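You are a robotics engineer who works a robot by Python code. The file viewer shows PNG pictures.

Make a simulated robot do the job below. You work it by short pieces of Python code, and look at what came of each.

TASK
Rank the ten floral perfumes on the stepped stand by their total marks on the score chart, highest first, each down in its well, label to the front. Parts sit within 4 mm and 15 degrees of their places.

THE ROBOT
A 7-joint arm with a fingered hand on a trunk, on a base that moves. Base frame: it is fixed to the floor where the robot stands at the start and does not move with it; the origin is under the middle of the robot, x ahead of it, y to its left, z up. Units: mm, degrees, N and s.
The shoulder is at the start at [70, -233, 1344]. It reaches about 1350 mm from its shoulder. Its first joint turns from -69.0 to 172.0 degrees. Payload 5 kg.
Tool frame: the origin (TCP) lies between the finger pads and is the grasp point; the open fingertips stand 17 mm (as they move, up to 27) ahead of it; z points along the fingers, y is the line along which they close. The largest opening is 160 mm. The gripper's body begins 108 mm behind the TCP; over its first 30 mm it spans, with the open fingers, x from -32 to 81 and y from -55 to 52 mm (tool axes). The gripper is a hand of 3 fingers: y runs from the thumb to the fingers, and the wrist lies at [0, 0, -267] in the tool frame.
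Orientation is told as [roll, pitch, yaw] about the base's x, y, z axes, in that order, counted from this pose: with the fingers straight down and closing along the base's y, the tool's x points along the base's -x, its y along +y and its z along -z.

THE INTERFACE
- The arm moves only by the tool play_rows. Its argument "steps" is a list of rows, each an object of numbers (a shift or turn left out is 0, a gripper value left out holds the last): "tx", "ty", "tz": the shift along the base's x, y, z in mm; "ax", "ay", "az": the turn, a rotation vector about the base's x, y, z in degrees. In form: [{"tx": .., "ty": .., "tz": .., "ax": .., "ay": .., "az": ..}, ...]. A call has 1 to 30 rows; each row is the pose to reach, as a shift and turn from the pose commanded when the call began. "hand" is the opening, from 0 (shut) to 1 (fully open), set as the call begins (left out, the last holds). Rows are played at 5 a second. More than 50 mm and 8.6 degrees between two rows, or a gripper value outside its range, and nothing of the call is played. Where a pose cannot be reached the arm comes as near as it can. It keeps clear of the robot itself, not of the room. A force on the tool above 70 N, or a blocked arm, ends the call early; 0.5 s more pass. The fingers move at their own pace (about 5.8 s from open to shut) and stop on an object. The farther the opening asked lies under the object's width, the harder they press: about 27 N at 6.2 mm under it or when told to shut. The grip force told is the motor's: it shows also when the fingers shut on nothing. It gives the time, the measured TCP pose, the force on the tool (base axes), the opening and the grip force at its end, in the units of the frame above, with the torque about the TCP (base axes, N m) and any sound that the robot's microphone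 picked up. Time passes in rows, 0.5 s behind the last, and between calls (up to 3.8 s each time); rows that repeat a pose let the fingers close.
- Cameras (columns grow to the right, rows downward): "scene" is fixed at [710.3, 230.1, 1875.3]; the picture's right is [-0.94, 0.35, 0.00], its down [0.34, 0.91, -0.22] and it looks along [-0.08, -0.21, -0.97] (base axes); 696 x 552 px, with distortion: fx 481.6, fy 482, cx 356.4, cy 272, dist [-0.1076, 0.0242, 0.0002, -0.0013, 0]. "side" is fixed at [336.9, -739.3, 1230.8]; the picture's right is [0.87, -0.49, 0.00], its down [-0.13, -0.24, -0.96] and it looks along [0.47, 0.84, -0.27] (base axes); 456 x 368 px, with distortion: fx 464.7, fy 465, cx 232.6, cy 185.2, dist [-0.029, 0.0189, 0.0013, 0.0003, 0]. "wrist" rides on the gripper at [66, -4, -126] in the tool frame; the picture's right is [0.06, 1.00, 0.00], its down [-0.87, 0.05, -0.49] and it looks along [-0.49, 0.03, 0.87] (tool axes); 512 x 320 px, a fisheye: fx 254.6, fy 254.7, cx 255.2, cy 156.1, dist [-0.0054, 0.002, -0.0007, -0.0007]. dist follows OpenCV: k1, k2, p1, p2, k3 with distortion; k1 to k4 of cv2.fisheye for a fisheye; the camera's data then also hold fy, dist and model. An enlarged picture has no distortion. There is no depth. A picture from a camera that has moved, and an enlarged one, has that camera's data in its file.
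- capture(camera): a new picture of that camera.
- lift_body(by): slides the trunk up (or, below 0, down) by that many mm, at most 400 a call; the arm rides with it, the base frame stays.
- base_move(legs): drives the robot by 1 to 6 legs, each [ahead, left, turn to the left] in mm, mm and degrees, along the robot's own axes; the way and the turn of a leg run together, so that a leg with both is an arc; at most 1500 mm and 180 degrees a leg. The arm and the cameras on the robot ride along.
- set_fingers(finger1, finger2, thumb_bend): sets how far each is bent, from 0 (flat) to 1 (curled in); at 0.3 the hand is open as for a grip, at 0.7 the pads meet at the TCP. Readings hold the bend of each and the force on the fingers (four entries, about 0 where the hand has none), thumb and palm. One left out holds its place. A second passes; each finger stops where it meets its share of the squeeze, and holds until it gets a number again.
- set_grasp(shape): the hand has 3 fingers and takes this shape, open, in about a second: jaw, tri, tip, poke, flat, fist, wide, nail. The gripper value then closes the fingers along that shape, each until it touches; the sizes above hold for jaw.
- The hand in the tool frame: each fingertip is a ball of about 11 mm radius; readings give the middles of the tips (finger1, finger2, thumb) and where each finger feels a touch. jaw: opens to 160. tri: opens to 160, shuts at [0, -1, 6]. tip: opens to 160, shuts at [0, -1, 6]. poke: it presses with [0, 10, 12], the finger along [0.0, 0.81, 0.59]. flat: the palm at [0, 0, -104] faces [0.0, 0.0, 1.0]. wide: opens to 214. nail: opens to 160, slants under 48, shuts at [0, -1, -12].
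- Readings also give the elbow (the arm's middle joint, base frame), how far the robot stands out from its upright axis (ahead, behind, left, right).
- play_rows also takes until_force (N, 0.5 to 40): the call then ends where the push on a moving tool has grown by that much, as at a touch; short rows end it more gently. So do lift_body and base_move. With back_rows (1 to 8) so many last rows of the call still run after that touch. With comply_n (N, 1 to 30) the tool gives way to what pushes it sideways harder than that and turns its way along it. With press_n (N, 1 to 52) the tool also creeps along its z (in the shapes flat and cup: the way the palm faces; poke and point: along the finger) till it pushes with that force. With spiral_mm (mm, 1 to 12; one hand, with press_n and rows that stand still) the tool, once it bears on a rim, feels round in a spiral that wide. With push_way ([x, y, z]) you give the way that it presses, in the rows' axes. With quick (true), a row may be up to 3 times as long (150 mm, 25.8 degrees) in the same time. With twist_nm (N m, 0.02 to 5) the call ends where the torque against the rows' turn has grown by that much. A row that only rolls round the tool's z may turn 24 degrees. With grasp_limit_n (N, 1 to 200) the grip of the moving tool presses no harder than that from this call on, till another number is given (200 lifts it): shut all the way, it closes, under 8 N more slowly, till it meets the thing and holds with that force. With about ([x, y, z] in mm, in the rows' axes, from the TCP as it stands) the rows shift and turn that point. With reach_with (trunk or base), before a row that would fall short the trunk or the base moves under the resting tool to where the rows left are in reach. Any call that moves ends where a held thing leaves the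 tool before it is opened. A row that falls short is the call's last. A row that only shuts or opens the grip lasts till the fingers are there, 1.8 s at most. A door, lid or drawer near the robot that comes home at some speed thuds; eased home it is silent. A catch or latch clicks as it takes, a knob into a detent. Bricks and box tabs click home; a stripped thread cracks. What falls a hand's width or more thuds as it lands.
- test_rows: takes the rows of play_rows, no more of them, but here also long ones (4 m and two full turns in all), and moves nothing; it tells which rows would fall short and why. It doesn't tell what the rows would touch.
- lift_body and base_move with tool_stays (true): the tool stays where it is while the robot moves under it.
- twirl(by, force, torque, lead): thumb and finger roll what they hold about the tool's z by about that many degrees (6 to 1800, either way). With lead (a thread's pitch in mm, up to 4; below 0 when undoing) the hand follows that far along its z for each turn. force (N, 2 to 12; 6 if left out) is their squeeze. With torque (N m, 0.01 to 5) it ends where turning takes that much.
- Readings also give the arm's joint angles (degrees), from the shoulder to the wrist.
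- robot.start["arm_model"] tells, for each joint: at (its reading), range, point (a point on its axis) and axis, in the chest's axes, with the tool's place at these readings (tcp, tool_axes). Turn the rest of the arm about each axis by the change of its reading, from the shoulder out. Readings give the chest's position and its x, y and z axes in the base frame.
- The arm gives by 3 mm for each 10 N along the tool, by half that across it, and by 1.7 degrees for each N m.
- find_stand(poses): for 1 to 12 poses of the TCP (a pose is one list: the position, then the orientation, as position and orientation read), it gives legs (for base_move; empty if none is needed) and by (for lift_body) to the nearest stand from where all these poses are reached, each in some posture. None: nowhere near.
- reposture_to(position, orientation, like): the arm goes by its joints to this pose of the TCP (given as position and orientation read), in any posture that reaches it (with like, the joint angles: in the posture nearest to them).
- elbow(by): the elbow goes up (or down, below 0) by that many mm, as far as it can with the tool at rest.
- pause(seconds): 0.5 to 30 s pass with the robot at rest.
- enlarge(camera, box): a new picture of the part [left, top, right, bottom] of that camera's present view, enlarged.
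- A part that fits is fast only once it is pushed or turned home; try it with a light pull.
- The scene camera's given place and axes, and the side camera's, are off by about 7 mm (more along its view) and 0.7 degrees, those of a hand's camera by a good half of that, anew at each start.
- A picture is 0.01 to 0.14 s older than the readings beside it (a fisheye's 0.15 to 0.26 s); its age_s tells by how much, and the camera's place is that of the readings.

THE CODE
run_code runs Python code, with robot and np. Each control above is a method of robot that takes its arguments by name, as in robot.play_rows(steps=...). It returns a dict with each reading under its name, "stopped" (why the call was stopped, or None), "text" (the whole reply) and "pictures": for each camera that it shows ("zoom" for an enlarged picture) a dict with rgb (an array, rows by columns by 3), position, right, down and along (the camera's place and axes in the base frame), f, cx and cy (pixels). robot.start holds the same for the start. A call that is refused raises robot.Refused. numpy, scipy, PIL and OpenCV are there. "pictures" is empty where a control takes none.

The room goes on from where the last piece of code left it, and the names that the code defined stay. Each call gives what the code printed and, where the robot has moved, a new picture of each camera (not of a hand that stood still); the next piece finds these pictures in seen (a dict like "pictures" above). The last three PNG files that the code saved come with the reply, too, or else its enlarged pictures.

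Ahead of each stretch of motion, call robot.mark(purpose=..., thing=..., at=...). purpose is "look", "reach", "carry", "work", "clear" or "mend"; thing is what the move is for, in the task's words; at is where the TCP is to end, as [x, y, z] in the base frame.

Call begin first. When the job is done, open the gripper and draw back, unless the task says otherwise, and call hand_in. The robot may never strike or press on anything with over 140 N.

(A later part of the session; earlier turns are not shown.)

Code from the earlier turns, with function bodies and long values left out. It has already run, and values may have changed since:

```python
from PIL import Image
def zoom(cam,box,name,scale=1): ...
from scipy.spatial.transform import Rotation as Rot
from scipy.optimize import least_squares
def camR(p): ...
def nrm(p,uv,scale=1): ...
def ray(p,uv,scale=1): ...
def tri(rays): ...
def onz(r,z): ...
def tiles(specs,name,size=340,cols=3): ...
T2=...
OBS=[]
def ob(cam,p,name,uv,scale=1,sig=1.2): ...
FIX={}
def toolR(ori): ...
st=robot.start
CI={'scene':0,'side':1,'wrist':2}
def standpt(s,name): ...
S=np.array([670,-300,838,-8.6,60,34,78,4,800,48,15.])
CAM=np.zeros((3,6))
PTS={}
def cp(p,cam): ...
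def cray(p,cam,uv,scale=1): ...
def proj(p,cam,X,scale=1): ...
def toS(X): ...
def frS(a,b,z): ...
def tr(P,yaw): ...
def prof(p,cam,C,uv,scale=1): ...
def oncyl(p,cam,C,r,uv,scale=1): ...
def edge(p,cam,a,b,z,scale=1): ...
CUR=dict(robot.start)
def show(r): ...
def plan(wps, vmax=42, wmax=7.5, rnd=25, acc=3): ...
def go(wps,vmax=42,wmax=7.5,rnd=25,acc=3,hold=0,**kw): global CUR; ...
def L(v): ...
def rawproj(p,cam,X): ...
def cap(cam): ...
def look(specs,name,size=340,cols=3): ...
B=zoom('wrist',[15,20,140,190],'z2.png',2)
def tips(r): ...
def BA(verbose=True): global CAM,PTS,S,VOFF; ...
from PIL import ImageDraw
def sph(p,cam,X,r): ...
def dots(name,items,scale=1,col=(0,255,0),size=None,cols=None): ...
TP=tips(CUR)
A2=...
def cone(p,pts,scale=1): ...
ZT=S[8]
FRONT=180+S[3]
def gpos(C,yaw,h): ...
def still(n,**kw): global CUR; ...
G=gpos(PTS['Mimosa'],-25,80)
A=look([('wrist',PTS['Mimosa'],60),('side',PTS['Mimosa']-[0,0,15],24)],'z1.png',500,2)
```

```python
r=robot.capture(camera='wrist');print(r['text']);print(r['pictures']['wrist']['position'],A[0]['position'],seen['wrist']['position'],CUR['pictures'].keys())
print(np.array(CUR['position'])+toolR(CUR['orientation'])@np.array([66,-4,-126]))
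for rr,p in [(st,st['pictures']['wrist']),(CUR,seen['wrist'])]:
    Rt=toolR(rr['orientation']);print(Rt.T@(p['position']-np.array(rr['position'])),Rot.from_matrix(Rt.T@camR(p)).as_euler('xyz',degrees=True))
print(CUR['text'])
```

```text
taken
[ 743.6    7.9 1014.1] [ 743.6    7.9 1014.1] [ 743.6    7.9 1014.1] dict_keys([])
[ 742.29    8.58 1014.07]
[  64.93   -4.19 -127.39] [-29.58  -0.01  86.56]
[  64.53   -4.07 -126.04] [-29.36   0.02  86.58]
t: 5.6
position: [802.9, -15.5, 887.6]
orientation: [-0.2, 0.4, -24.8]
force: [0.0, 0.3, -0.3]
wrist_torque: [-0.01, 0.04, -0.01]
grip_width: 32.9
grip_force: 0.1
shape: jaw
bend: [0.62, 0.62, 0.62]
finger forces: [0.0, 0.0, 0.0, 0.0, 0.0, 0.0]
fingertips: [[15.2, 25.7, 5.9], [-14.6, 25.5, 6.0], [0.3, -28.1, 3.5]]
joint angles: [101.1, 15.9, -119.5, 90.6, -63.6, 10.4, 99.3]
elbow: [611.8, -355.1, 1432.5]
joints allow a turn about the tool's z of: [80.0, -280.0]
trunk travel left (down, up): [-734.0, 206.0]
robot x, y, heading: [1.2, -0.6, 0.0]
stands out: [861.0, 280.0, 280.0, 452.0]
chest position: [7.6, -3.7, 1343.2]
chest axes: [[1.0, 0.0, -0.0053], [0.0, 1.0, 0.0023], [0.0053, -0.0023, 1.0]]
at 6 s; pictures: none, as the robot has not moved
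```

```python
ob('wrist',A[0],'Mimosa',(241,251),1,2)
d=G-np.array(CUR['position'])
row=dict(tx=d[0],ty=d[1],tz=d[2]*0.6)
CUR=robot.play_rows(steps=[row]*5,hand=0,grasp_limit_n=18);print(CUR['text'])
A=look([('wrist',PTS['Mimosa']-[0,0,25],55),('side',PTS['Mimosa']-[0,0,40],32)],'z1.png',500,2)
dots('z1.png',[(a,a['cam'],PTS['Mimosa']) for a in A])
def rel(p,rr):
    Rt=toolR(rr['orientation']);print(Rt.T@(p['position']-np.array(rr['position'])),Rot.from_matrix(Rt.T@camR(p)).as_euler('xyz',degrees=True))
rel(A[0],CUR)
```

```text
t: 7.1
position: [805.9, -17.2, 884.4]
orientation: [-0.2, 0.4, -24.8]
force: [-0.3, 1.2, 0.0]
mean force: [0.33, 0.16, 0.02]
wrist_torque: [0.0, -0.03, -0.01]
grip_width: 17.0
grip_force: 13.6
shape: jaw
bend: [0.67, 0.66, 0.65]
finger forces: [5.0, 5.2, 0.0, 0.1, 10.8, 0.0]
fingertips: [[14.9, 17.3, 6.2], [-14.6, 18.0, 6.3], [-0.1, -19.7, 4.0]]
touch: [[9.6, 10.2, 4.8], [-8.9, 10.9, 4.7], [0.1, -11.4, 4.9]]
joint angles: [100.9, 15.8, -119.6, 90.3, -63.6, 10.4, 99.1]
elbow: [612.3, -355.4, 1427.0]
joints allow a turn about the tool's z of: [80.0, -280.0]
trunk travel left (down, up): [-734.0, 206.0]
robot x, y, heading: [1.2, -0.6, 0.0]
stands out: [860.0, 280.0, 280.0, 452.0]
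chest position: [7.8, -3.9, 1343.2]
chest axes: [[1.0, 0.0, -0.0055], [0.0, 1.0, 0.0024], [0.0055, -0.0024, 1.0]]
[  65.65   -4.26 -125.73] [-29.52   0.06  86.55]
at 7 s; pictures: scene, wrist, side, z1.png
```

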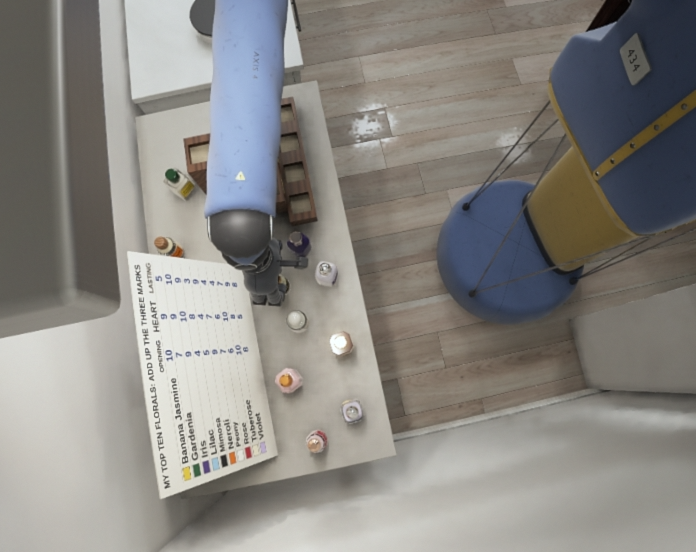

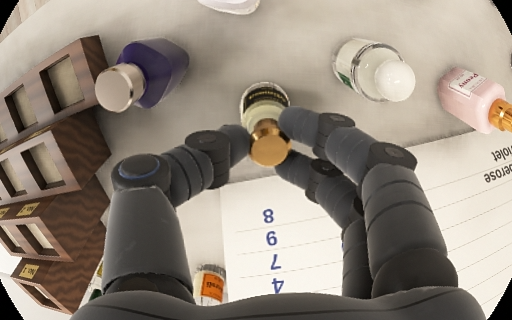

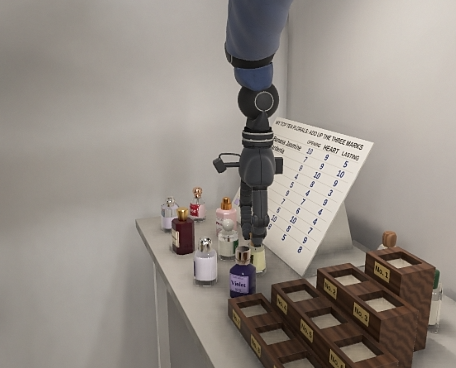

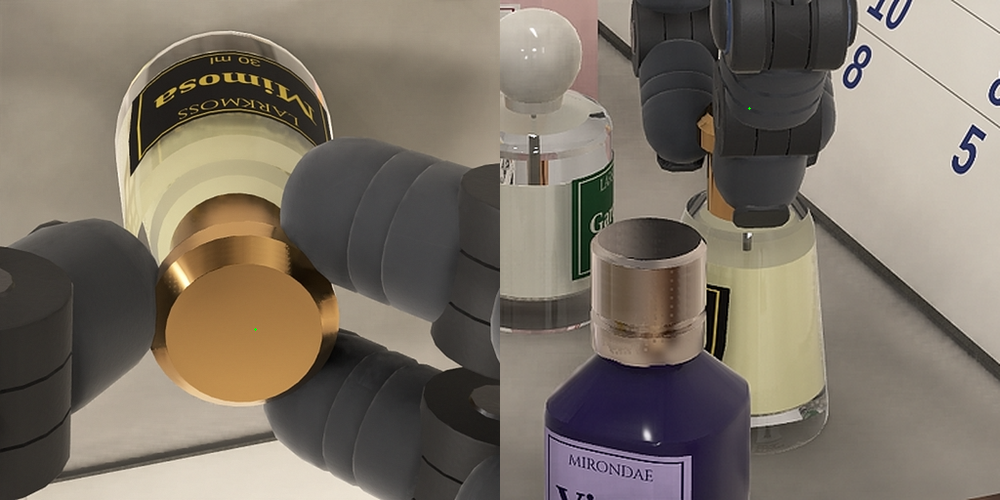

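```python
def well(k): return standpt(S,'w%d'%k)
def wpos(k,yaw,off,dz):
    # TCP such that the bottle's base centre (off, tool frame) is dz over the rim of well k
    return well(k)+[0,0,dz]-toolR([0,0,yaw] if np.isscalar(yaw) else yaw)@np.array(off)
OFF=np.array([0,2,84.5]);Y=-8.3
H=wpos(8,Y,OFF,9);p=np.array(CUR['position'])
robot.mark(purpose='carry',thing='Mimosa perfume',at=L(wpos(8,Y,OFF,-S[10])))
r=go([(p+[0,0,125],-25),([H[0]+15,H[1]+40,p[2]+120],Y),([H[0],H[1],H[2]+40],Y),(H,Y)],vmax=32,rnd=18,hold=3)
print(r.get('mean force'),r.get('touch'))
A=look([('wrist',well(8),48),('side',well(8)+[0,0,30],45)],'z1.png',700,2)
rel(A[0],CUR)
def wellpts(k): return np.array([standpt(S,'w%d%s'%(k,c)) for c in ['FL','FR','BR','BL']])
dots('z1.png',[(a,a['cam'],wellpts(8)) for a in A])
```

```text
19 rows
{'t': 11.0, 'stopped': None, 'position': [687.2, -252.3, 924.2], 'orientation': [0.4, -0.2, -8.7], 'force': [0.6, 0.2, -0.6], 'wrist_torque': [-0.01, -0.01, 0.0], 'grip_width': 15.6, 'grip_force': 18.5, 'finger forces': [6.4, 12.9, 0.0, 0.0, 14.3, 0.0], 'fingertips': [[14.8, 13.8, 5.4], [-14.6, 18.0, 6.3], [-0.2, -17.6, 3.8]], 'joint angles': [109.6, 41.9, -125.4, 114.6, -63.8, 3.9, 78.0], 'elbow': [489.9, -583.7, 1469.3]}
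[0.04, 0.02, -1.36] [[9.4, 9.4, 3.9], [-10.8, 12.4, 5.3], [-1.0, -8.9, 2.3]]
[  65.12   -3.68 -127.36] [-29.42   0.12  86.59]
at 11 s; pictures: scene, wrist, side, z1.png
```

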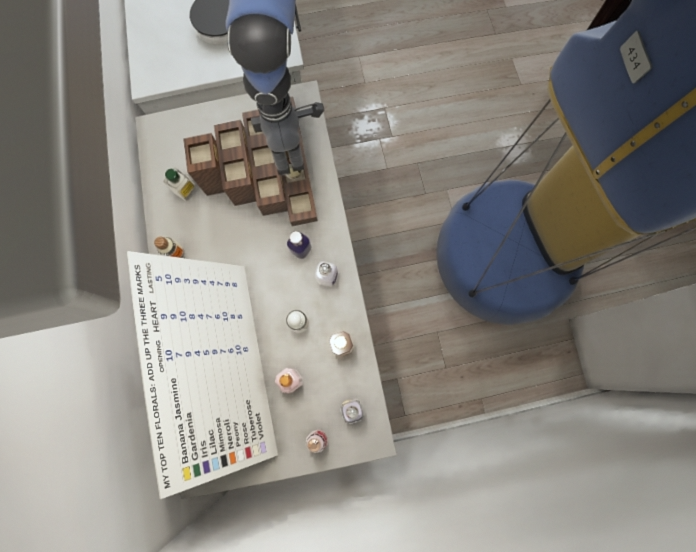

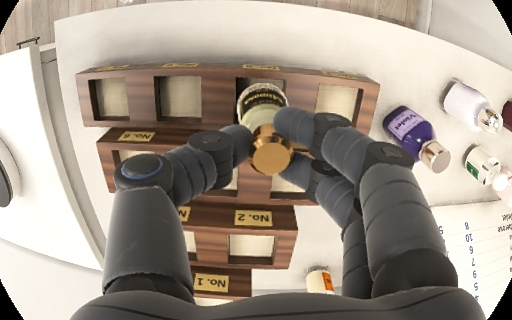

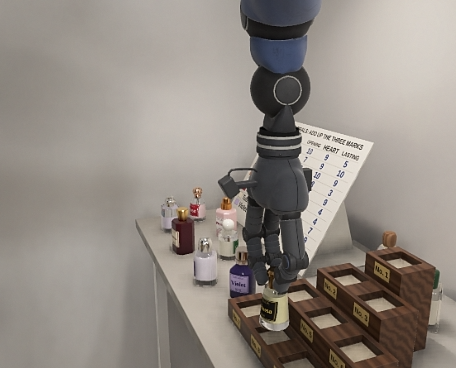

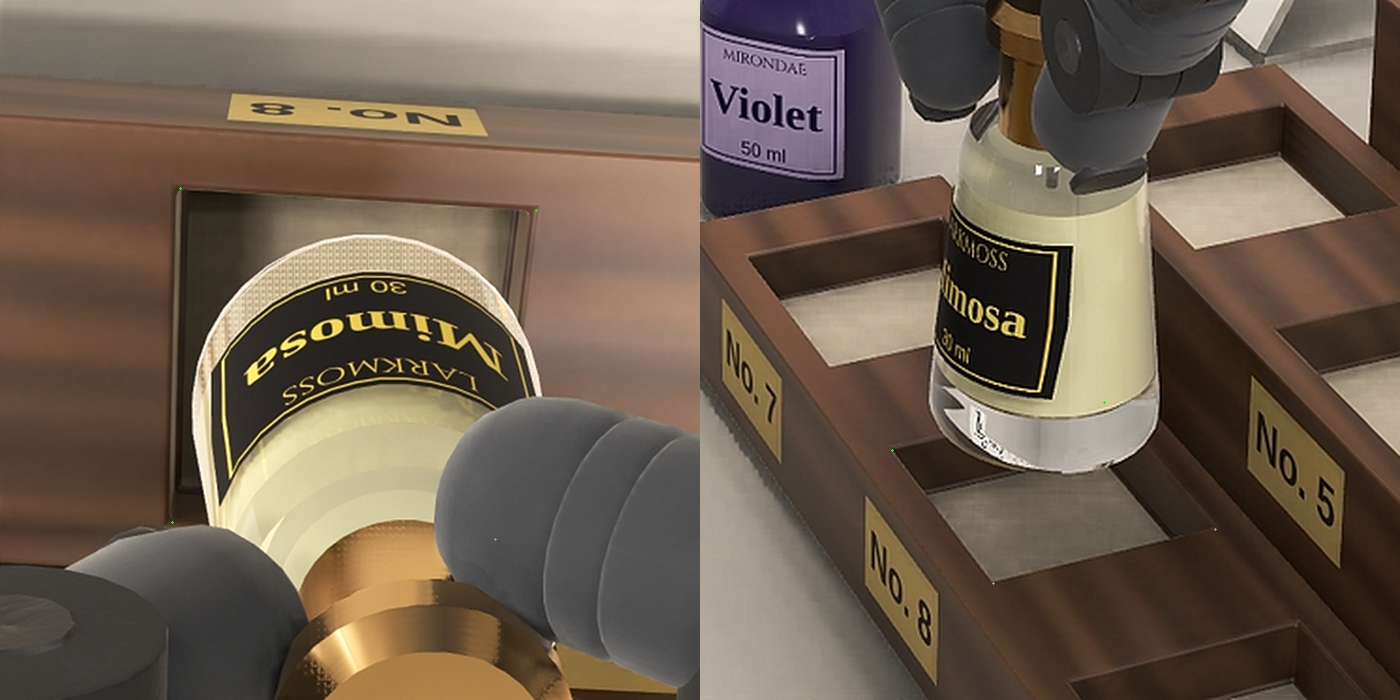

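```python
def sd2(shape,x,y,w):
    ax,ay=np.abs(x),np.abs(y)
    if shape=='round': return np.hypot(x,y)-w
    if shape[0]=='rsq':
        r=shape[1];qx,qy=ax-(w-r),ay-(w-r);return np.hypot(np.maximum(qx,0),np.maximum(qy,0))+np.minimum(np.maximum(qx,qy),0)-r
    if shape[0]=='sup':
        n=shape[1];return (ax**n+ay**n)**(1/n)-w
    if shape[0]=='oct': return np.maximum(np.maximum(ax,ay)-w,(ax+ay-(2*w-shape[1]))/np.sqrt(2))
def sdf(B,Q,dw=0):
    w=np.interp(Q[...,2],B['z'],B['r'])+dw
    return np.maximum(sd2(B['shape'],Q[...,0],Q[...,1],w),np.maximum(-Q[...,2],Q[...,2]-B['z'][-1]))
def bR(x): return (Rot.from_rotvec(np.radians([x[3],x[4],0]))*Rot.from_euler('z',x[5],degrees=True)).as_matrix()
def fit(B,x0,sil,pts,sw=0.3,syaw=3,spos=5,stilt=5):
    rays=[cray(p,p['cam'],uv) for p,uvs in sil for uv in uvs]
    O=np.array([r[0] for r in rays]);D=np.array([r[1] for r in rays]);x0=np.r_[x0,0.]
    t=np.einsum('ij,ij->i',x0[:3]+[0,0,30]-O,D)[:,None]+np.arange(-60,60,0.05)
    W=O[:,None]+D[:,None]*t[...,None]
    def res(x):
        R=bR(x);r=list(sdf(B,(W-x[:3])@R,x[6]).min(1)/0.25)
        for p,q,uv in pts:
            o,d=cray(p,p['cam'],uv);r+=list(np.cross(x[:3]+R@np.array(q,float)-o,d)/0.2)
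        return np.r_[r,(x-x0)/np.r_[np.ones(3)*spos,stilt,stilt,syaw,sw]]
    def jac(x): return np.array([(res(x+e*0.1)-res(x-e*0.1))/0.2 for e in np.eye(7)]).T
    s=least_squares(res,x0,jac=jac,loss='soft_l1',f_scale=2);x=s.x
    print('pose',x,'sd',np.sqrt(np.diag(np.linalg.inv(s.jac.T@s.jac))));print('res mm',s.fun[:len(rays)]*0.25,s.fun[len(rays):-7]*0.2);return x
def report(x,k):
    ax=bR(x)[:,2];print('base rel. well (a,b,z):',toS(x[:3])-toS(well(k)),'tilt',x[3:5],'yaw err',x[5]-FRONT)
BOT={'Mimosa':dict(shape='round',z=[0,1.5,56],r=[20.7,22,16.3],H=87.4)}
A3=look([('wrist',np.array(CUR['position']),40),('side',np.array(CUR['position'])-[0,0,10],25)],'z1.png',500,2)
```

```text
at 11 s; pictures: z1.png
```

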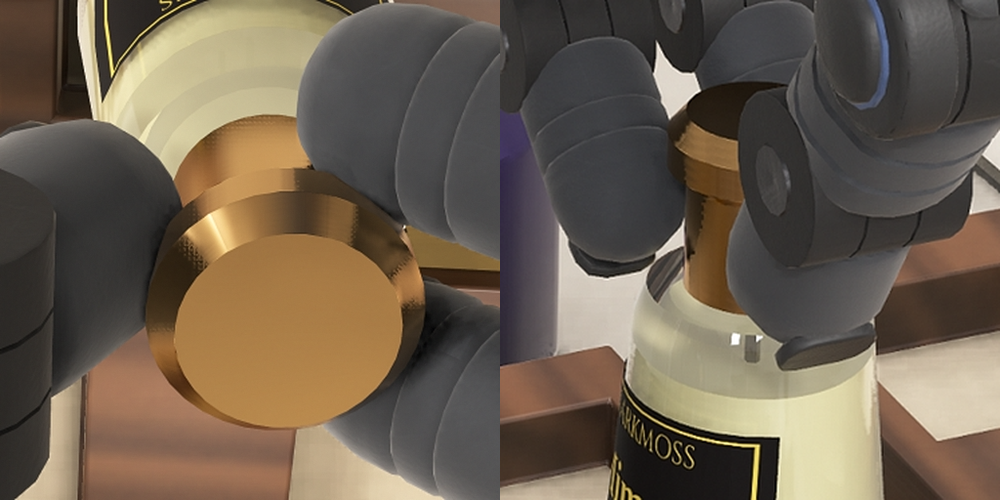

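```python
def guess(off,yaw=None):
    return np.r_[np.array(CUR['position'])+toolR(CUR['orientation'])@np.array(off),0,0,FRONT if yaw is None else yaw]
x=fit(BOT['Mimosa'],guess(OFF),[(A[1],[(931,415),(945,440),(980,461),(1025,471),(1065,474),(1110,465),(1145,446),(1160,422),(1158,340),(1152,240),(930,370),(943,260),(957,175)]),(A[0],[(360,235),(300,246),(250,273),(215,314),(193,375),(420,243),(470,268),(510,308),(535,365),(198,460),(208,520)])],[(A3[0],(0,0,87.4),(288,331))])
report(x,8)
print(toolR(CUR['orientation']).T@(x[:3]-CUR['position']))
```

```text
pose [ 688.06 -250.98  848.03   -1.28    1.01  171.27    0.43] sd [0.15 0.13 0.18 0.16 0.21 3.   0.09]
res mm [-0.02  0.54  0.3  -0.01  0.12 -0.02  0.09 -0.38  0.11  0.52  0.45  0.78  0.3  -0.28 -0.05  0.22  0.06 -0.29 -0.35 -0.36 -0.26 -0.14 -0.29  0.14] [-0.01 -0.11 -0.01]
base rel. well (a,b,z): [-0.78  1.65 15.98] tilt [-1.28  1.01] yaw err -2.5295321393059567e-12
[-0.39  0.9  76.18]
at 11 s; pictures: none, as the robot has not moved
```

```python
def adjust(x,k,dz,n=3,turn=True,dyaw=0,extra=(0,0,0),hold=1,**kw):
    global CUR
    d=well(k)+[0,0,dz]+np.array(extra)-x[:3];rv=np.array([-x[3],-x[4],dyaw])*(1 if turn else np.array([0,0,1]))
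    rows=[]
    for i in range(1,n+1):
        f=i/n;g=min(1,i/max(1,n-1))
        rows.append(dict(tx=d[0]*g,ty=d[1]*g,tz=d[2]*f,ax=rv[0]*g,ay=rv[1]*g,az=rv[2]*g))
    rows+=[rows[-1]]*hold
    CUR=robot.play_rows(steps=rows,about=L(x[:3]-np.array(CUR['position'])),**kw);show(CUR);return CUR
def carry(x,p_old,p_new):
    # the held bottle rides with the hand camera
    o0,R0_=cp(p_old,'wrist');o1,R1=cp(p_new,'wrist');dR=R1@R0_.T
    Rb=dR@bR(x);z=Rb[:,2];tilt=np.degrees([-z[1],z[0]]);yw=np.degrees(np.arctan2(Rb[1,0],Rb[0,0]))%360
    return np.r_[o1+dR@(x[:3]-o0),tilt,yw]
pw=A[0]
adjust(x,8,3,until_force=4)
A=look([('wrist',well(8),48),('side',well(8)+[0,0,15],32)],'z1.png',700,2)
x1=carry(x,pw,A[0]);report(x1,8)
def ring(B,x,z,n=36):
    t=np.linspace(0,2*np.pi,n,endpoint=False);w=np.interp(z,B['z'],B['r']);rr=np.arange(5,35,0.02)
    r=np.array([rr[np.argmin(np.abs(sd2(B['shape'],rr*np.cos(a),rr*np.sin(a),w)))] for a in t])
    return x[:3]+np.c_[r*np.cos(t),r*np.sin(t),np.full(n,z)]@bR(x).T
dots('z1.png',[(a,a['cam'],wellpts(8)) for a in A]);dots('z1.png',[(a,a['cam'],ring(BOT['Mimosa'],x1,1.5)) for a in A],col=(255,0,0))
```

```text
{'t': 12.0, 'stopped': None, 'position': [688.7, -255.7, 913.3], 'orientation': [1.7, -1.2, -8.8], 'force': [0.2, -0.3, -2.2], 'wrist_torque': [-0.01, -0.01, 0.0], 'grip_width': 15.6, 'grip_force': 18.1, 'finger forces': [6.3, 12.9, 0.0, 0.0, 14.4, 0.0], 'fingertips': [[14.8, 13.8, 5.4], [-14.6, 18.0, 6.3], [-0.2, -17.6, 3.8]], 'joint angles': [108.5, 43.1, -125.5, 114.9, -62.4, 1.9, 77.1], 'elbow': [486.9, -593.0, 1462.8]}
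base rel. well (a,b,z): [ 0.91 -0.59  1.7 ] tilt [-0.34 -0.13] yaw err 0.10193979155170041
at 12 s; pictures: scene, wrist, side, z1.png
```

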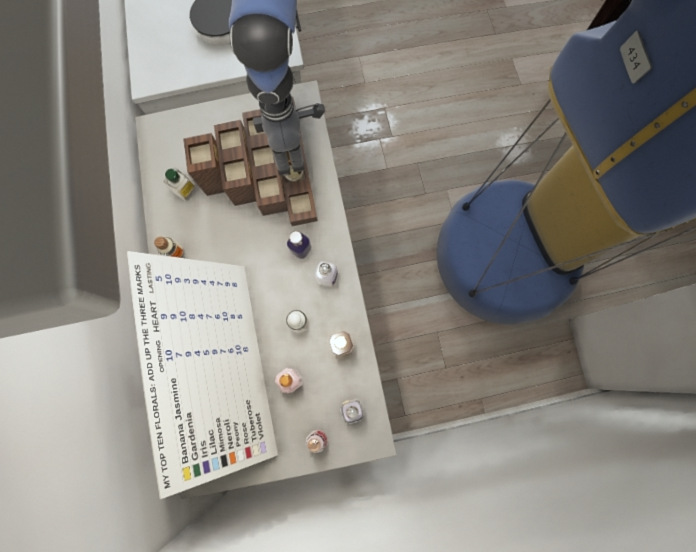

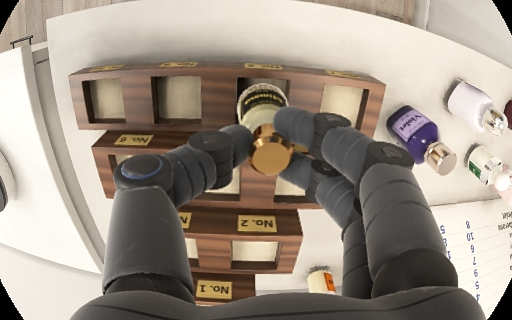

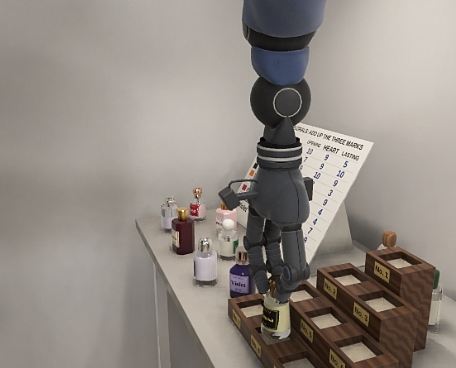

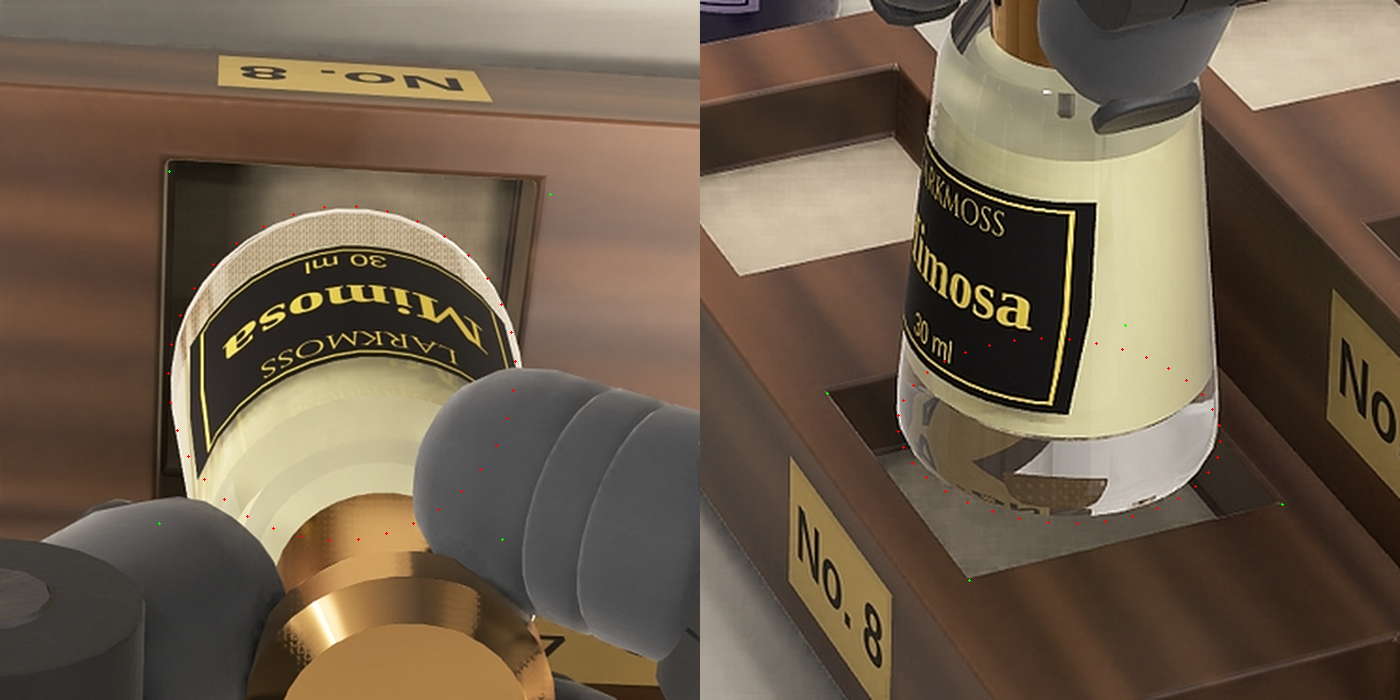

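```python
VFIX={}
def cp(p,cam):
    c=CAM[CI[cam]]+VFIX.get(tuple(p['position']),0);R=camR(p)
    return np.array(p['position'],float)+R@c[:3],R@Rot.from_rotvec(np.radians(c[3:])).as_matrix()
def fixview(items,sig=0.25):
    key=tuple(items[0][0]['position'])
    def res(v):
        VFIX[key]=v;r=[]
        for p,n,uv in items:
            X=standpt(S,n);X=PTS[n] if X is None else X
            o,d=cray(p,'wrist',uv);r+=list(np.cross(X-o,d)/sig)
        return np.r_[r,v/np.array([.8,.8,.8,.15,.15,.15])]
    s=least_squares(res,np.zeros(6));res(s.x);print('view fix',s.x)
fixview([(A[0],'w8FR',(166,160)),(A[0],'w8FL',(541,180))])
x=fit(BOT['Mimosa'],x1,[(A[1],[(899,425),(915,460),(955,492),(1010,510),(1075,516),(1140,506),(1185,486),(1214,450),(1219,400),(1210,240),(1203,120),(903,340),(918,215),(933,90)]),(A[0],[(345,209),(285,219),(232,249),(195,291),(173,360),(400,216),(450,241),(492,285),(519,345),(175,430),(186,490)])],[(A[0],(0,0,87.4),proj(A[0],'wrist',cp(A[0],'wrist')[0]+cp(A[0],'wrist')[1]@nrm(A3[0],(288,331))*150)[0])])
report(x,8)
```

```text
view fix [ 0.48  1.1  -0.4  -0.13  0.06  0.06]
pose [ 690.64 -252.36  835.14    0.07   -0.41  171.37    0.27] sd [0.17 0.14 0.28 0.16 0.25 3.   0.1 ]
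res mm [ 0.38  0.86  0.67  0.36  0.19  0.11  0.17 -0.57 -0.65  0.08  0.59  0.66  0.83  1.   -0.59 -0.35 -0.19 -0.09 -0.3  -0.58 -0.64 -0.63 -0.11  0.27
  0.46] [ 0.02 -0.18  0.  ]
base rel. well (a,b,z): [1.97 0.67 3.09] tilt [ 0.07 -0.41] yaw err 0.1019397915513025
at 12 s; pictures: none, as the robot has not moved
```

```python
def insert(x,k,turn=False,dyaw=0,uf=3.5,over=1.5,extra=(0,0,0)):
    global CUR
    d=well(k)-x[:3]+np.array(extra);h=-d[2];rv=np.array([-x[3],-x[4],dyaw])*(1 if turn else np.array([0,0,1]))
    zs=[-max(0,h-3)*0.6,-max(0,h-2.5)]+list(np.linspace(-max(0,h-2.5),-(h+S[10]+over),6)[1:])
    rows=[dict(tx=d[0],ty=d[1],tz=z,ax=rv[0],ay=rv[1],az=rv[2]) for z in zs]
    CUR=robot.play_rows(steps=rows,about=L(x[:3]-np.array(CUR['position'])),until_force=uf);show(CUR);return CUR
pw=A[0]
insert(x,8)
A=look([('wrist',well(8),48),('side',well(8)+[0,0,15],32)],'z1.png',500,2)
x1=carry(x,pw,A[0]);report(x1,8)
```

```text
{'t': 14.0, 'stopped': "stopped in row 7: the force on the tool changed by as much as was asked; the commanded pose now lies on the row's line, as far along as the tool got", 'position': [684.6, -255.9, 897.8], 'orientation': [1.7, -1.2, -8.8], 'force': [0.9, -0.8, -0.6], 'wrist_torque': [-0.03, 0.0, 0.0], 'grip_width': 15.1, 'grip_force': 17.7, 'finger forces': [5.7, 13.0, 0.1, 0.1, 14.5, 0.0], 'fingertips': [[14.7, 13.7, 6.3], [-14.6, 18.0, 6.3], [-0.2, -17.6, 3.8]], 'joint angles': [107.2, 43.3, -125.6, 114.8, -61.9, 0.8, 76.8], 'elbow': [487.2, -598.0, 1450.8]}
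base rel. well (a,b,z): [ -1.27  -2.34 -12.04] tilt [-0.08 -0.25] yaw err 0.04525363333291921
at 14 s; pictures: scene, wrist, side, z1.png
```

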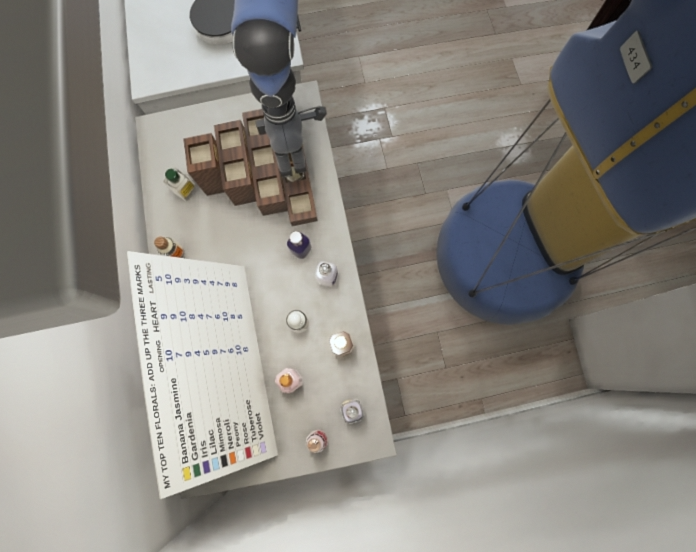

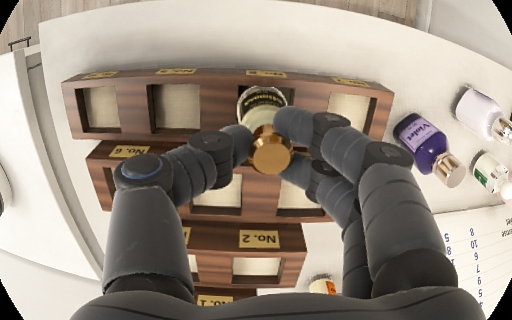

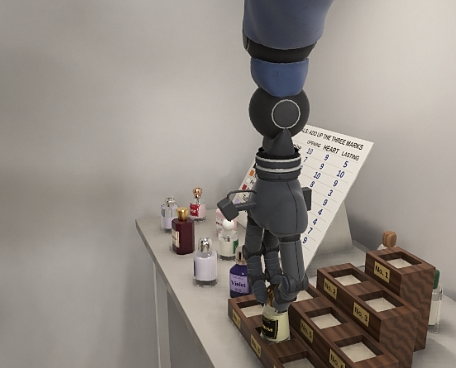

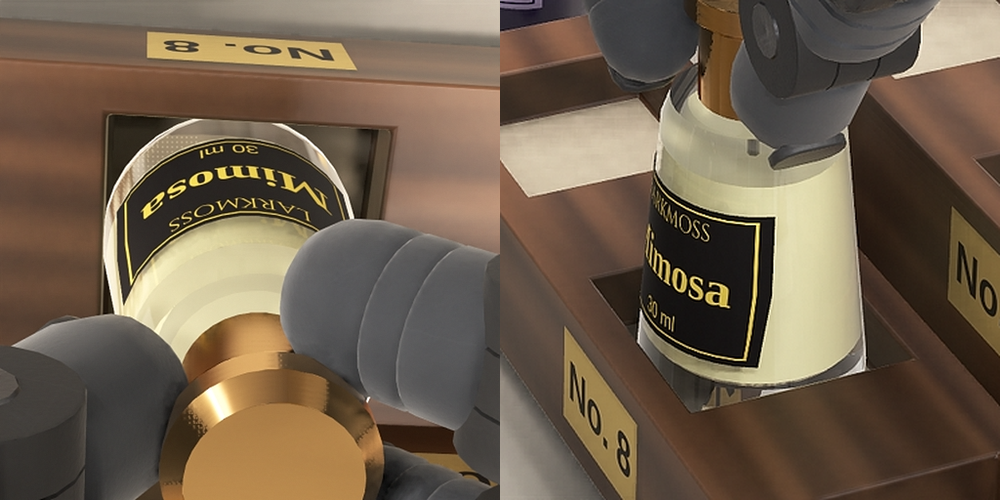

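```python
def release(name,up=45,hand=0.27):
    global CUR
    robot.mark(purpose='clear',thing=name+' perfume',at=L(np.array(CUR['position'])+[0,0,up]))
    CUR=robot.play_rows(steps=[{}]*4+[dict(tz=up*f) for f in (0.12,0.4,0.75,1)],hand=hand);show(CUR)
release('Mimosa')
G=gpos(PTS['Peony'],17.5,90.5);p=np.array(CUR['position'])
robot.mark(purpose='reach',thing='Peony perfume',at=L(G))
r=go([(p+[15,60,40],-4),(G+[-15,-50,75],15),(G+[0,0,24],17.5)],hold=2)
A=look([('wrist',PTS['Peony']-[0,0,30],55),('side',PTS['Peony']-[0,0,20],14),('side',PTS['Lilac']-[0,0,20],13),('side',well(8)+[0,0,30],45)],'z1.png',500,2)
dots('z1.png',[(a,a['cam'],PTS['Peony']) for a in A[:2]]);print(proj(A[0],'wrist',PTS['Peony']),G)
```

```text
{'t': 16.9, 'stopped': None, 'position': [684.3, -256.7, 943.1], 'orientation': [1.8, -1.3, -8.8], 'force': [0.1, -0.5, -0.2], 'wrist_torque': [0.03, 0.03, 0.02], 'grip_width': 42.0, 'grip_force': 0.1, 'finger forces': [0.1, 0.0, 0.0, 0.0, 0.0, 0.0], 'fingertips': [[14.0, 32.1, 7.6], [-15.0, 31.9, 5.9], [0.6, -33.5, 4.3]], 'joint angles': [110.8, 44.1, -124.4, 116.4, -64.4, 3.7, 77.8], 'elbow': [476.1, -601.3, 1475.8]}
17 rows
{'t': 21.1, 'stopped': None, 'position': [850.7, 185.1, 919.7], 'orientation': [-0.1, 0.2, 17.5], 'force': [0.0, 0.4, -0.1], 'wrist_torque': [-0.01, 0.0, 0.03], 'grip_width': 42.0, 'grip_force': 0.0, 'finger forces': [0.0, 0.0, 0.1, 0.0, 0.1, 0.0], 'fingertips': [[14.0, 32.1, 7.6], [-15.0, 31.9, 5.9], [0.6, -33.5, 4.3]], 'joint angles': [101.5, -5.1, -120.2, 68.9, -64.4, 21.4, 58.4], 'elbow': [617.0, -150.5, 1436.8]}
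[[254.39 329.67]] [851.49 186.54 896.37]
at 21 s; pictures: scene, wrist, side, z1.png
```

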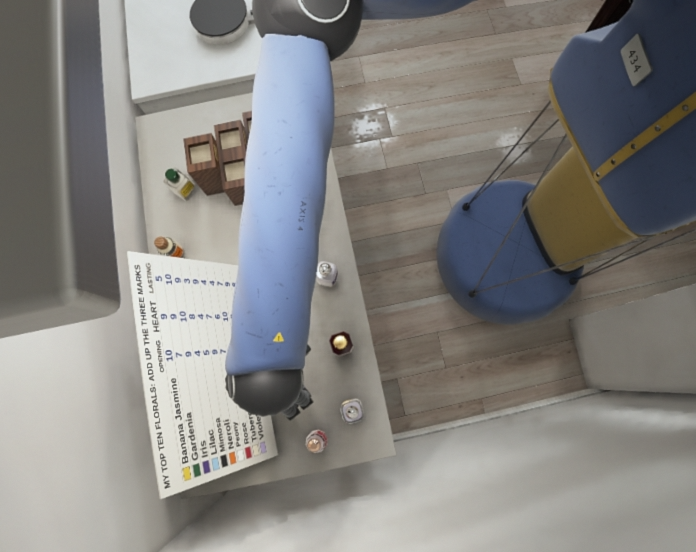

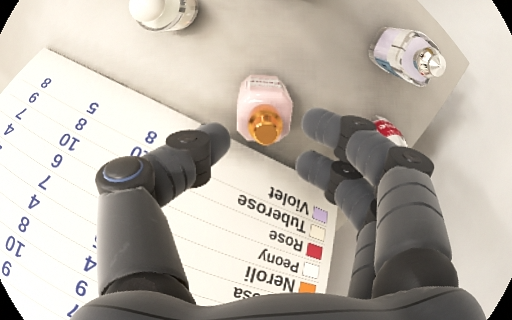

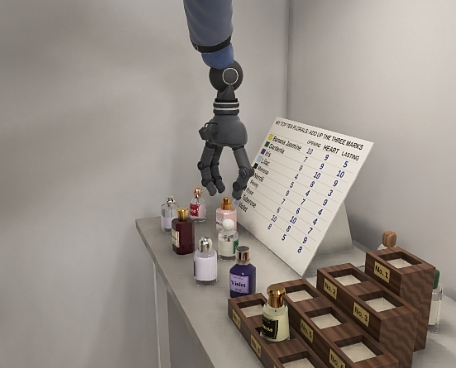

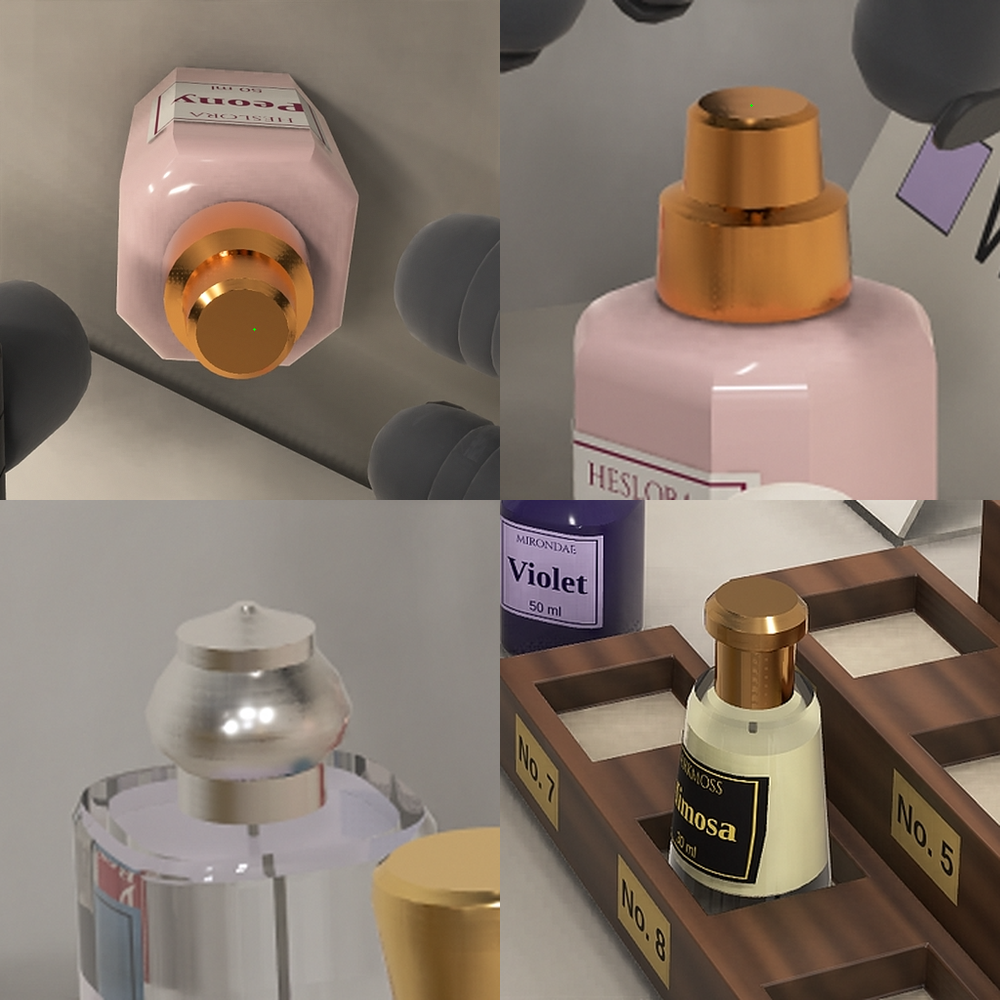

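```python
ob('wrist',A[0],'Peony',(242,331),1,2)
PA=A
# camera pose in the tool frame, from the fingertips
tipT={'thumb0':st['fingertips'][2],'f10':st['fingertips'][0],'f20':st['fingertips'][1],'f11':[14.6,38.5,6.0],'f21':[-14.9,38.5,5.8],'thumb1':[-0.3,-39.9,4.7]}
Rn=Rot.from_euler('xyz',[-29.47,0.04,86.57],degrees=True).as_matrix();on=np.array([65.3,-4.05,-126.5])
def res(c):
    R=Rn@Rot.from_rotvec(np.radians(c[3:])).as_matrix();o=on+Rn@c[:3];r=[]
    for ob_ in OBS:
        if ob_['cam']=='wrist' and ob_['name'] in tipT:
            q=R.T@(np.array(tipT[ob_['name']])-o);r+=list((q[:2]/q[2]-ob_['n'][:2])/ob_['sig'])
    return np.r_[r,(c-CAM[2])/[2,2,2,.1,.1,.1]]
c=least_squares(res,CAM[2]).x;print(c,CAM[2])
RTC=Rn@Rot.from_rotvec(np.radians(c[3:])).as_matrix();OTC=on+Rn@c[:3];print(OTC)
def handrel(p,uv,z):
    Rt=toolR(CUR['orientation']);o=np.array(CUR['position'])+Rt@OTC;d=Rt@RTC@nrm(p,uv);return onz((o,d),z)
Cc=handrel(A[0],(242,331),PTS['Peony'][2]);print(Cc,PTS['Peony']);rel(A[0],CUR)
print(edge(A[0],'wrist',(121,184),(117,314),ZT+60),edge(A[0],'wrist',(358,196),(342,324),ZT+60),edge(A[0],'wrist',(176,67),(292,73),ZT+1))
F=look([('side',np.array(CUR['position'])+[0,0,80],60),('wrist',PTS['Lilac']-[0,0,35],45)],'z1.png',700,2)
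Rt=toolR(CUR['orientation'])
dots('z1.png',[(F[0],'side',np.array(CUR['position'])+np.array([[0,y,z] for y in range(-80,81,20) for z in range(-160,21,20)])@Rt.T),(F[1],'wrist',PTS['Lilac'])])
```

```text
[ -6.85   0.38 -11.68   0.02   0.21  -0.13] [ -6.85   0.16 -10.88   0.01   0.22  -0.06]
[  70.29  -11.22 -136.85]
[851.74 186.92 897.03] [850.87 189.18 897.03]
[  64.93   -3.9  -126.77] [-29.43   0.1   86.46]
(array([847.18, 163.02]), array([871.97, 170.87]), 26.0, 17.6) (array([833.47, 204.75]), array([858.01, 212.93]), 25.9, 18.4) (array([834.89, 168.46]), array([826.57, 193.62]), 26.5, 108.3)
at 21 s; pictures: z1.png
```

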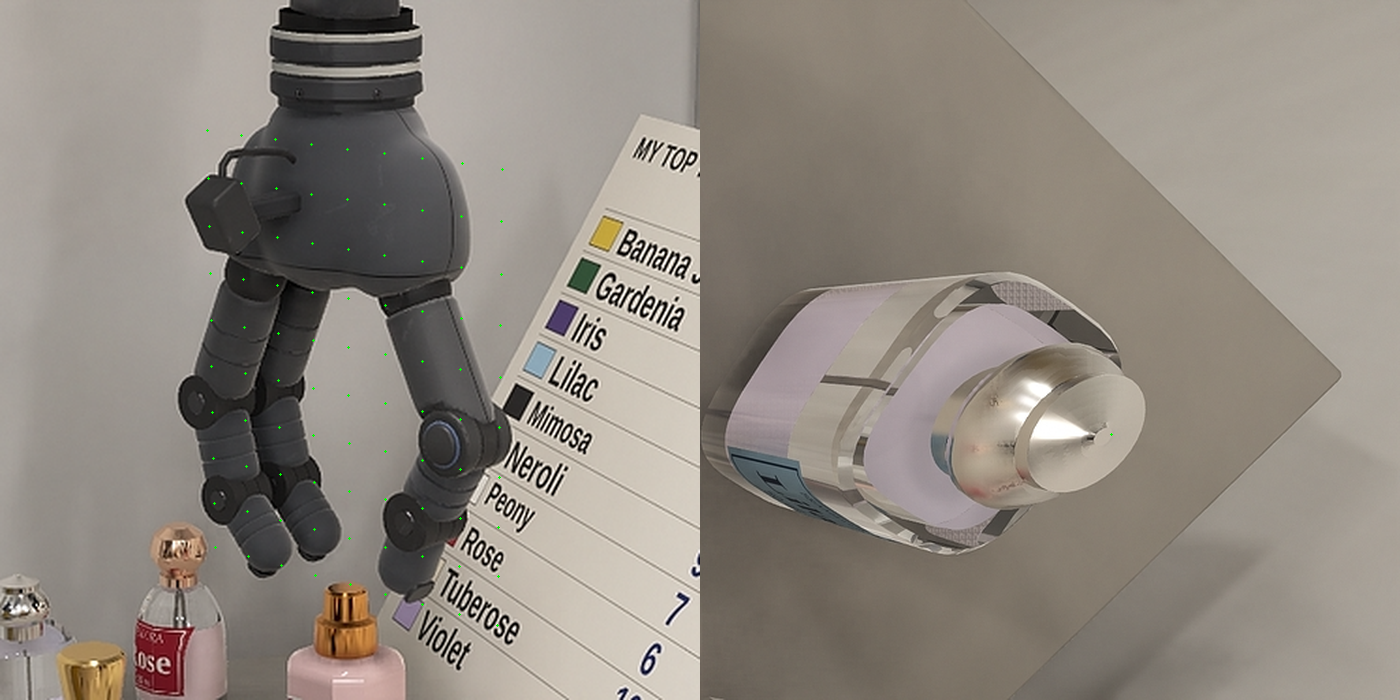

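```python
ob('wrist',F[1],'Lilac',(1106,435),1,4);ob('wrist',F[1],'tFL',(1342,375),1,4)
def gpos(C,yaw,h,c=2.8):
    return np.array([C[0],C[1],S[8]+h+5.5])-toolR([0,0,yaw])@np.array([-0.2,c,0])
G=gpos(Cc*0.75+PTS['Peony']*0.25,17.5,90.3,3.7)
r=go([(G,17.5)],vmax=12,acc=2,hand=0.18,hold=1)
A=look([('wrist',PTS['Peony'],45),('side',PTS['Peony']-[0,0,10],20)],'z1.png',500,2)
def tgt(ztop,c):
    Rt=toolR(CUR['orientation']);q=np.array([-0.2,c,CUR['position'][2]-ztop]);n=RTC.T@(q-OTC);p=A[0]
    return n[:2]/n[2]*p['f']+[p['cx'],p['cy']]
print(G,tgt(PTS['Peony'][2],3.7))
TP=tips(CUR);dots('z1.png',[(A[1],'side',sph(A[1],'side',t,r_)) for t,r_ in zip(TP,[10.2,10.2,11.7])])
```

```text
5 rows
{'t': 22.4, 'stopped': None, 'position': [853.6, 183.6, 895.2], 'orientation': [-0.1, 0.2, 17.5], 'force': [-0.2, -0.9, 1.1], 'wrist_torque': [0.01, 0.01, 0.02], 'grip_width': 29.8, 'grip_force': 0.0, 'finger forces': [0.1, 0.1, 0.0, 0.0, 0.0, 0.0], 'fingertips': [[14.5, 24.0, 6.6], [-15.2, 23.7, 5.2], [-0.1, -26.1, 5.1]], 'joint angles': [100.1, -5.6, -121.6, 67.9, -62.9, 21.1, 58.3], 'elbow': [622.8, -148.9, 1422.2]}
[852.45 183.9  896.17] [216.72 257.16]
at 22 s; pictures: scene, wrist, side, z1.png
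```

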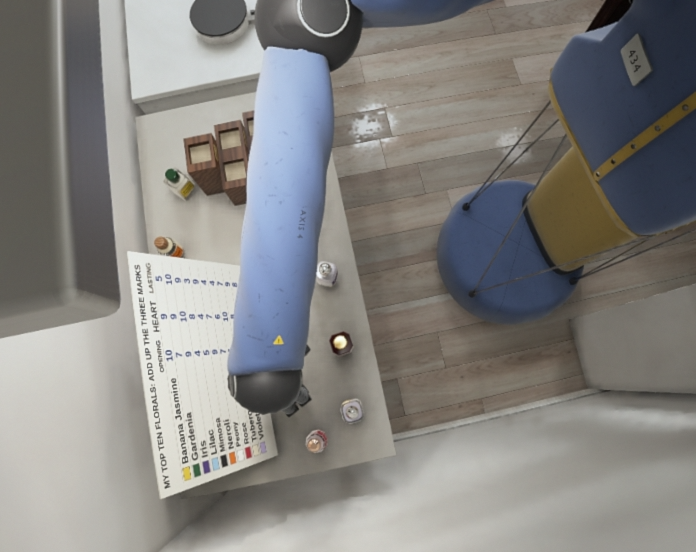

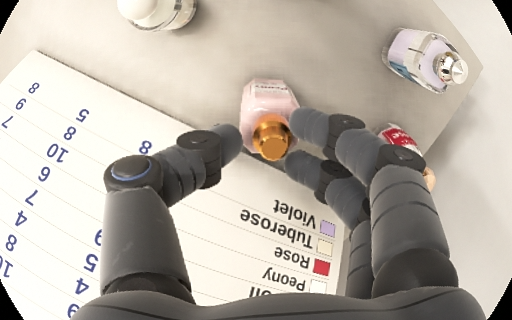

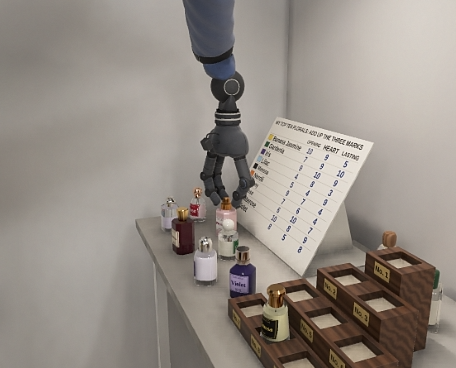

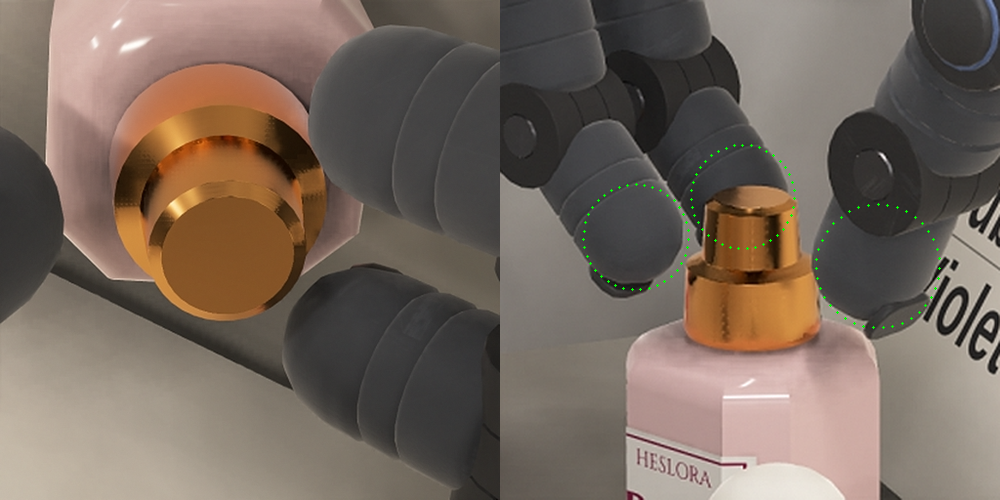

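```python
def close(C=None,c=2.8,dz=0,lim=18,n=5):
    global CUR
    row={}
    if C is not None:
        d=gpos(C,CUR['orientation'][2],0,c)-np.array(CUR['position']);print('nudge',d[:2])
        if np.linalg.norm(d[:2])>0.6: row=dict(tx=d[0],ty=d[1])
    if dz: row['tz']=dz
    CUR=robot.play_rows(steps=[row]*n,hand=0,grasp_limit_n=lim);show(CUR);print(CUR.get('mean force'),CUR.get('touch'))
ob('wrist',A[0],'Peony',(227,252),1,2)
close(handrel(A[0],(227,252),PTS['Peony'][2]-0.7),3.7)
A=look([('wrist',PTS['Peony']-[0,0,20],45),('side',PTS['Peony']-[0,0,20],24)],'z1.png',500,2)
```

```text
nudge [-0.69  1.01]
{'t': 23.9, 'stopped': None, 'position': [852.9, 183.9, 896.7], 'orientation': [-0.1, 0.2, 17.5], 'force': [0.7, 0.5, -0.5], 'wrist_torque': [-0.01, -0.02, 0.02], 'grip_width': 9.0, 'grip_force': 12.7, 'finger forces': [5.5, 4.5, 0.0, 0.1, 9.5, 0.1], 'fingertips': [[14.5, 16.4, 6.4], [-15.3, 14.9, 6.1], [-0.1, -13.7, 3.8]], 'joint angles': [100.1, -5.6, -121.5, 67.9, -63.0, 21.0, 58.3], 'elbow': [622.8, -148.9, 1422.2]}
[0.1, -0.01, 0.26] [[9.8, 9.8, 8.0], [-8.1, 10.8, 8.8], [-0.4, -3.5, 6.1]]
at 24 s; pictures: scene, wrist, side, z1.png
```

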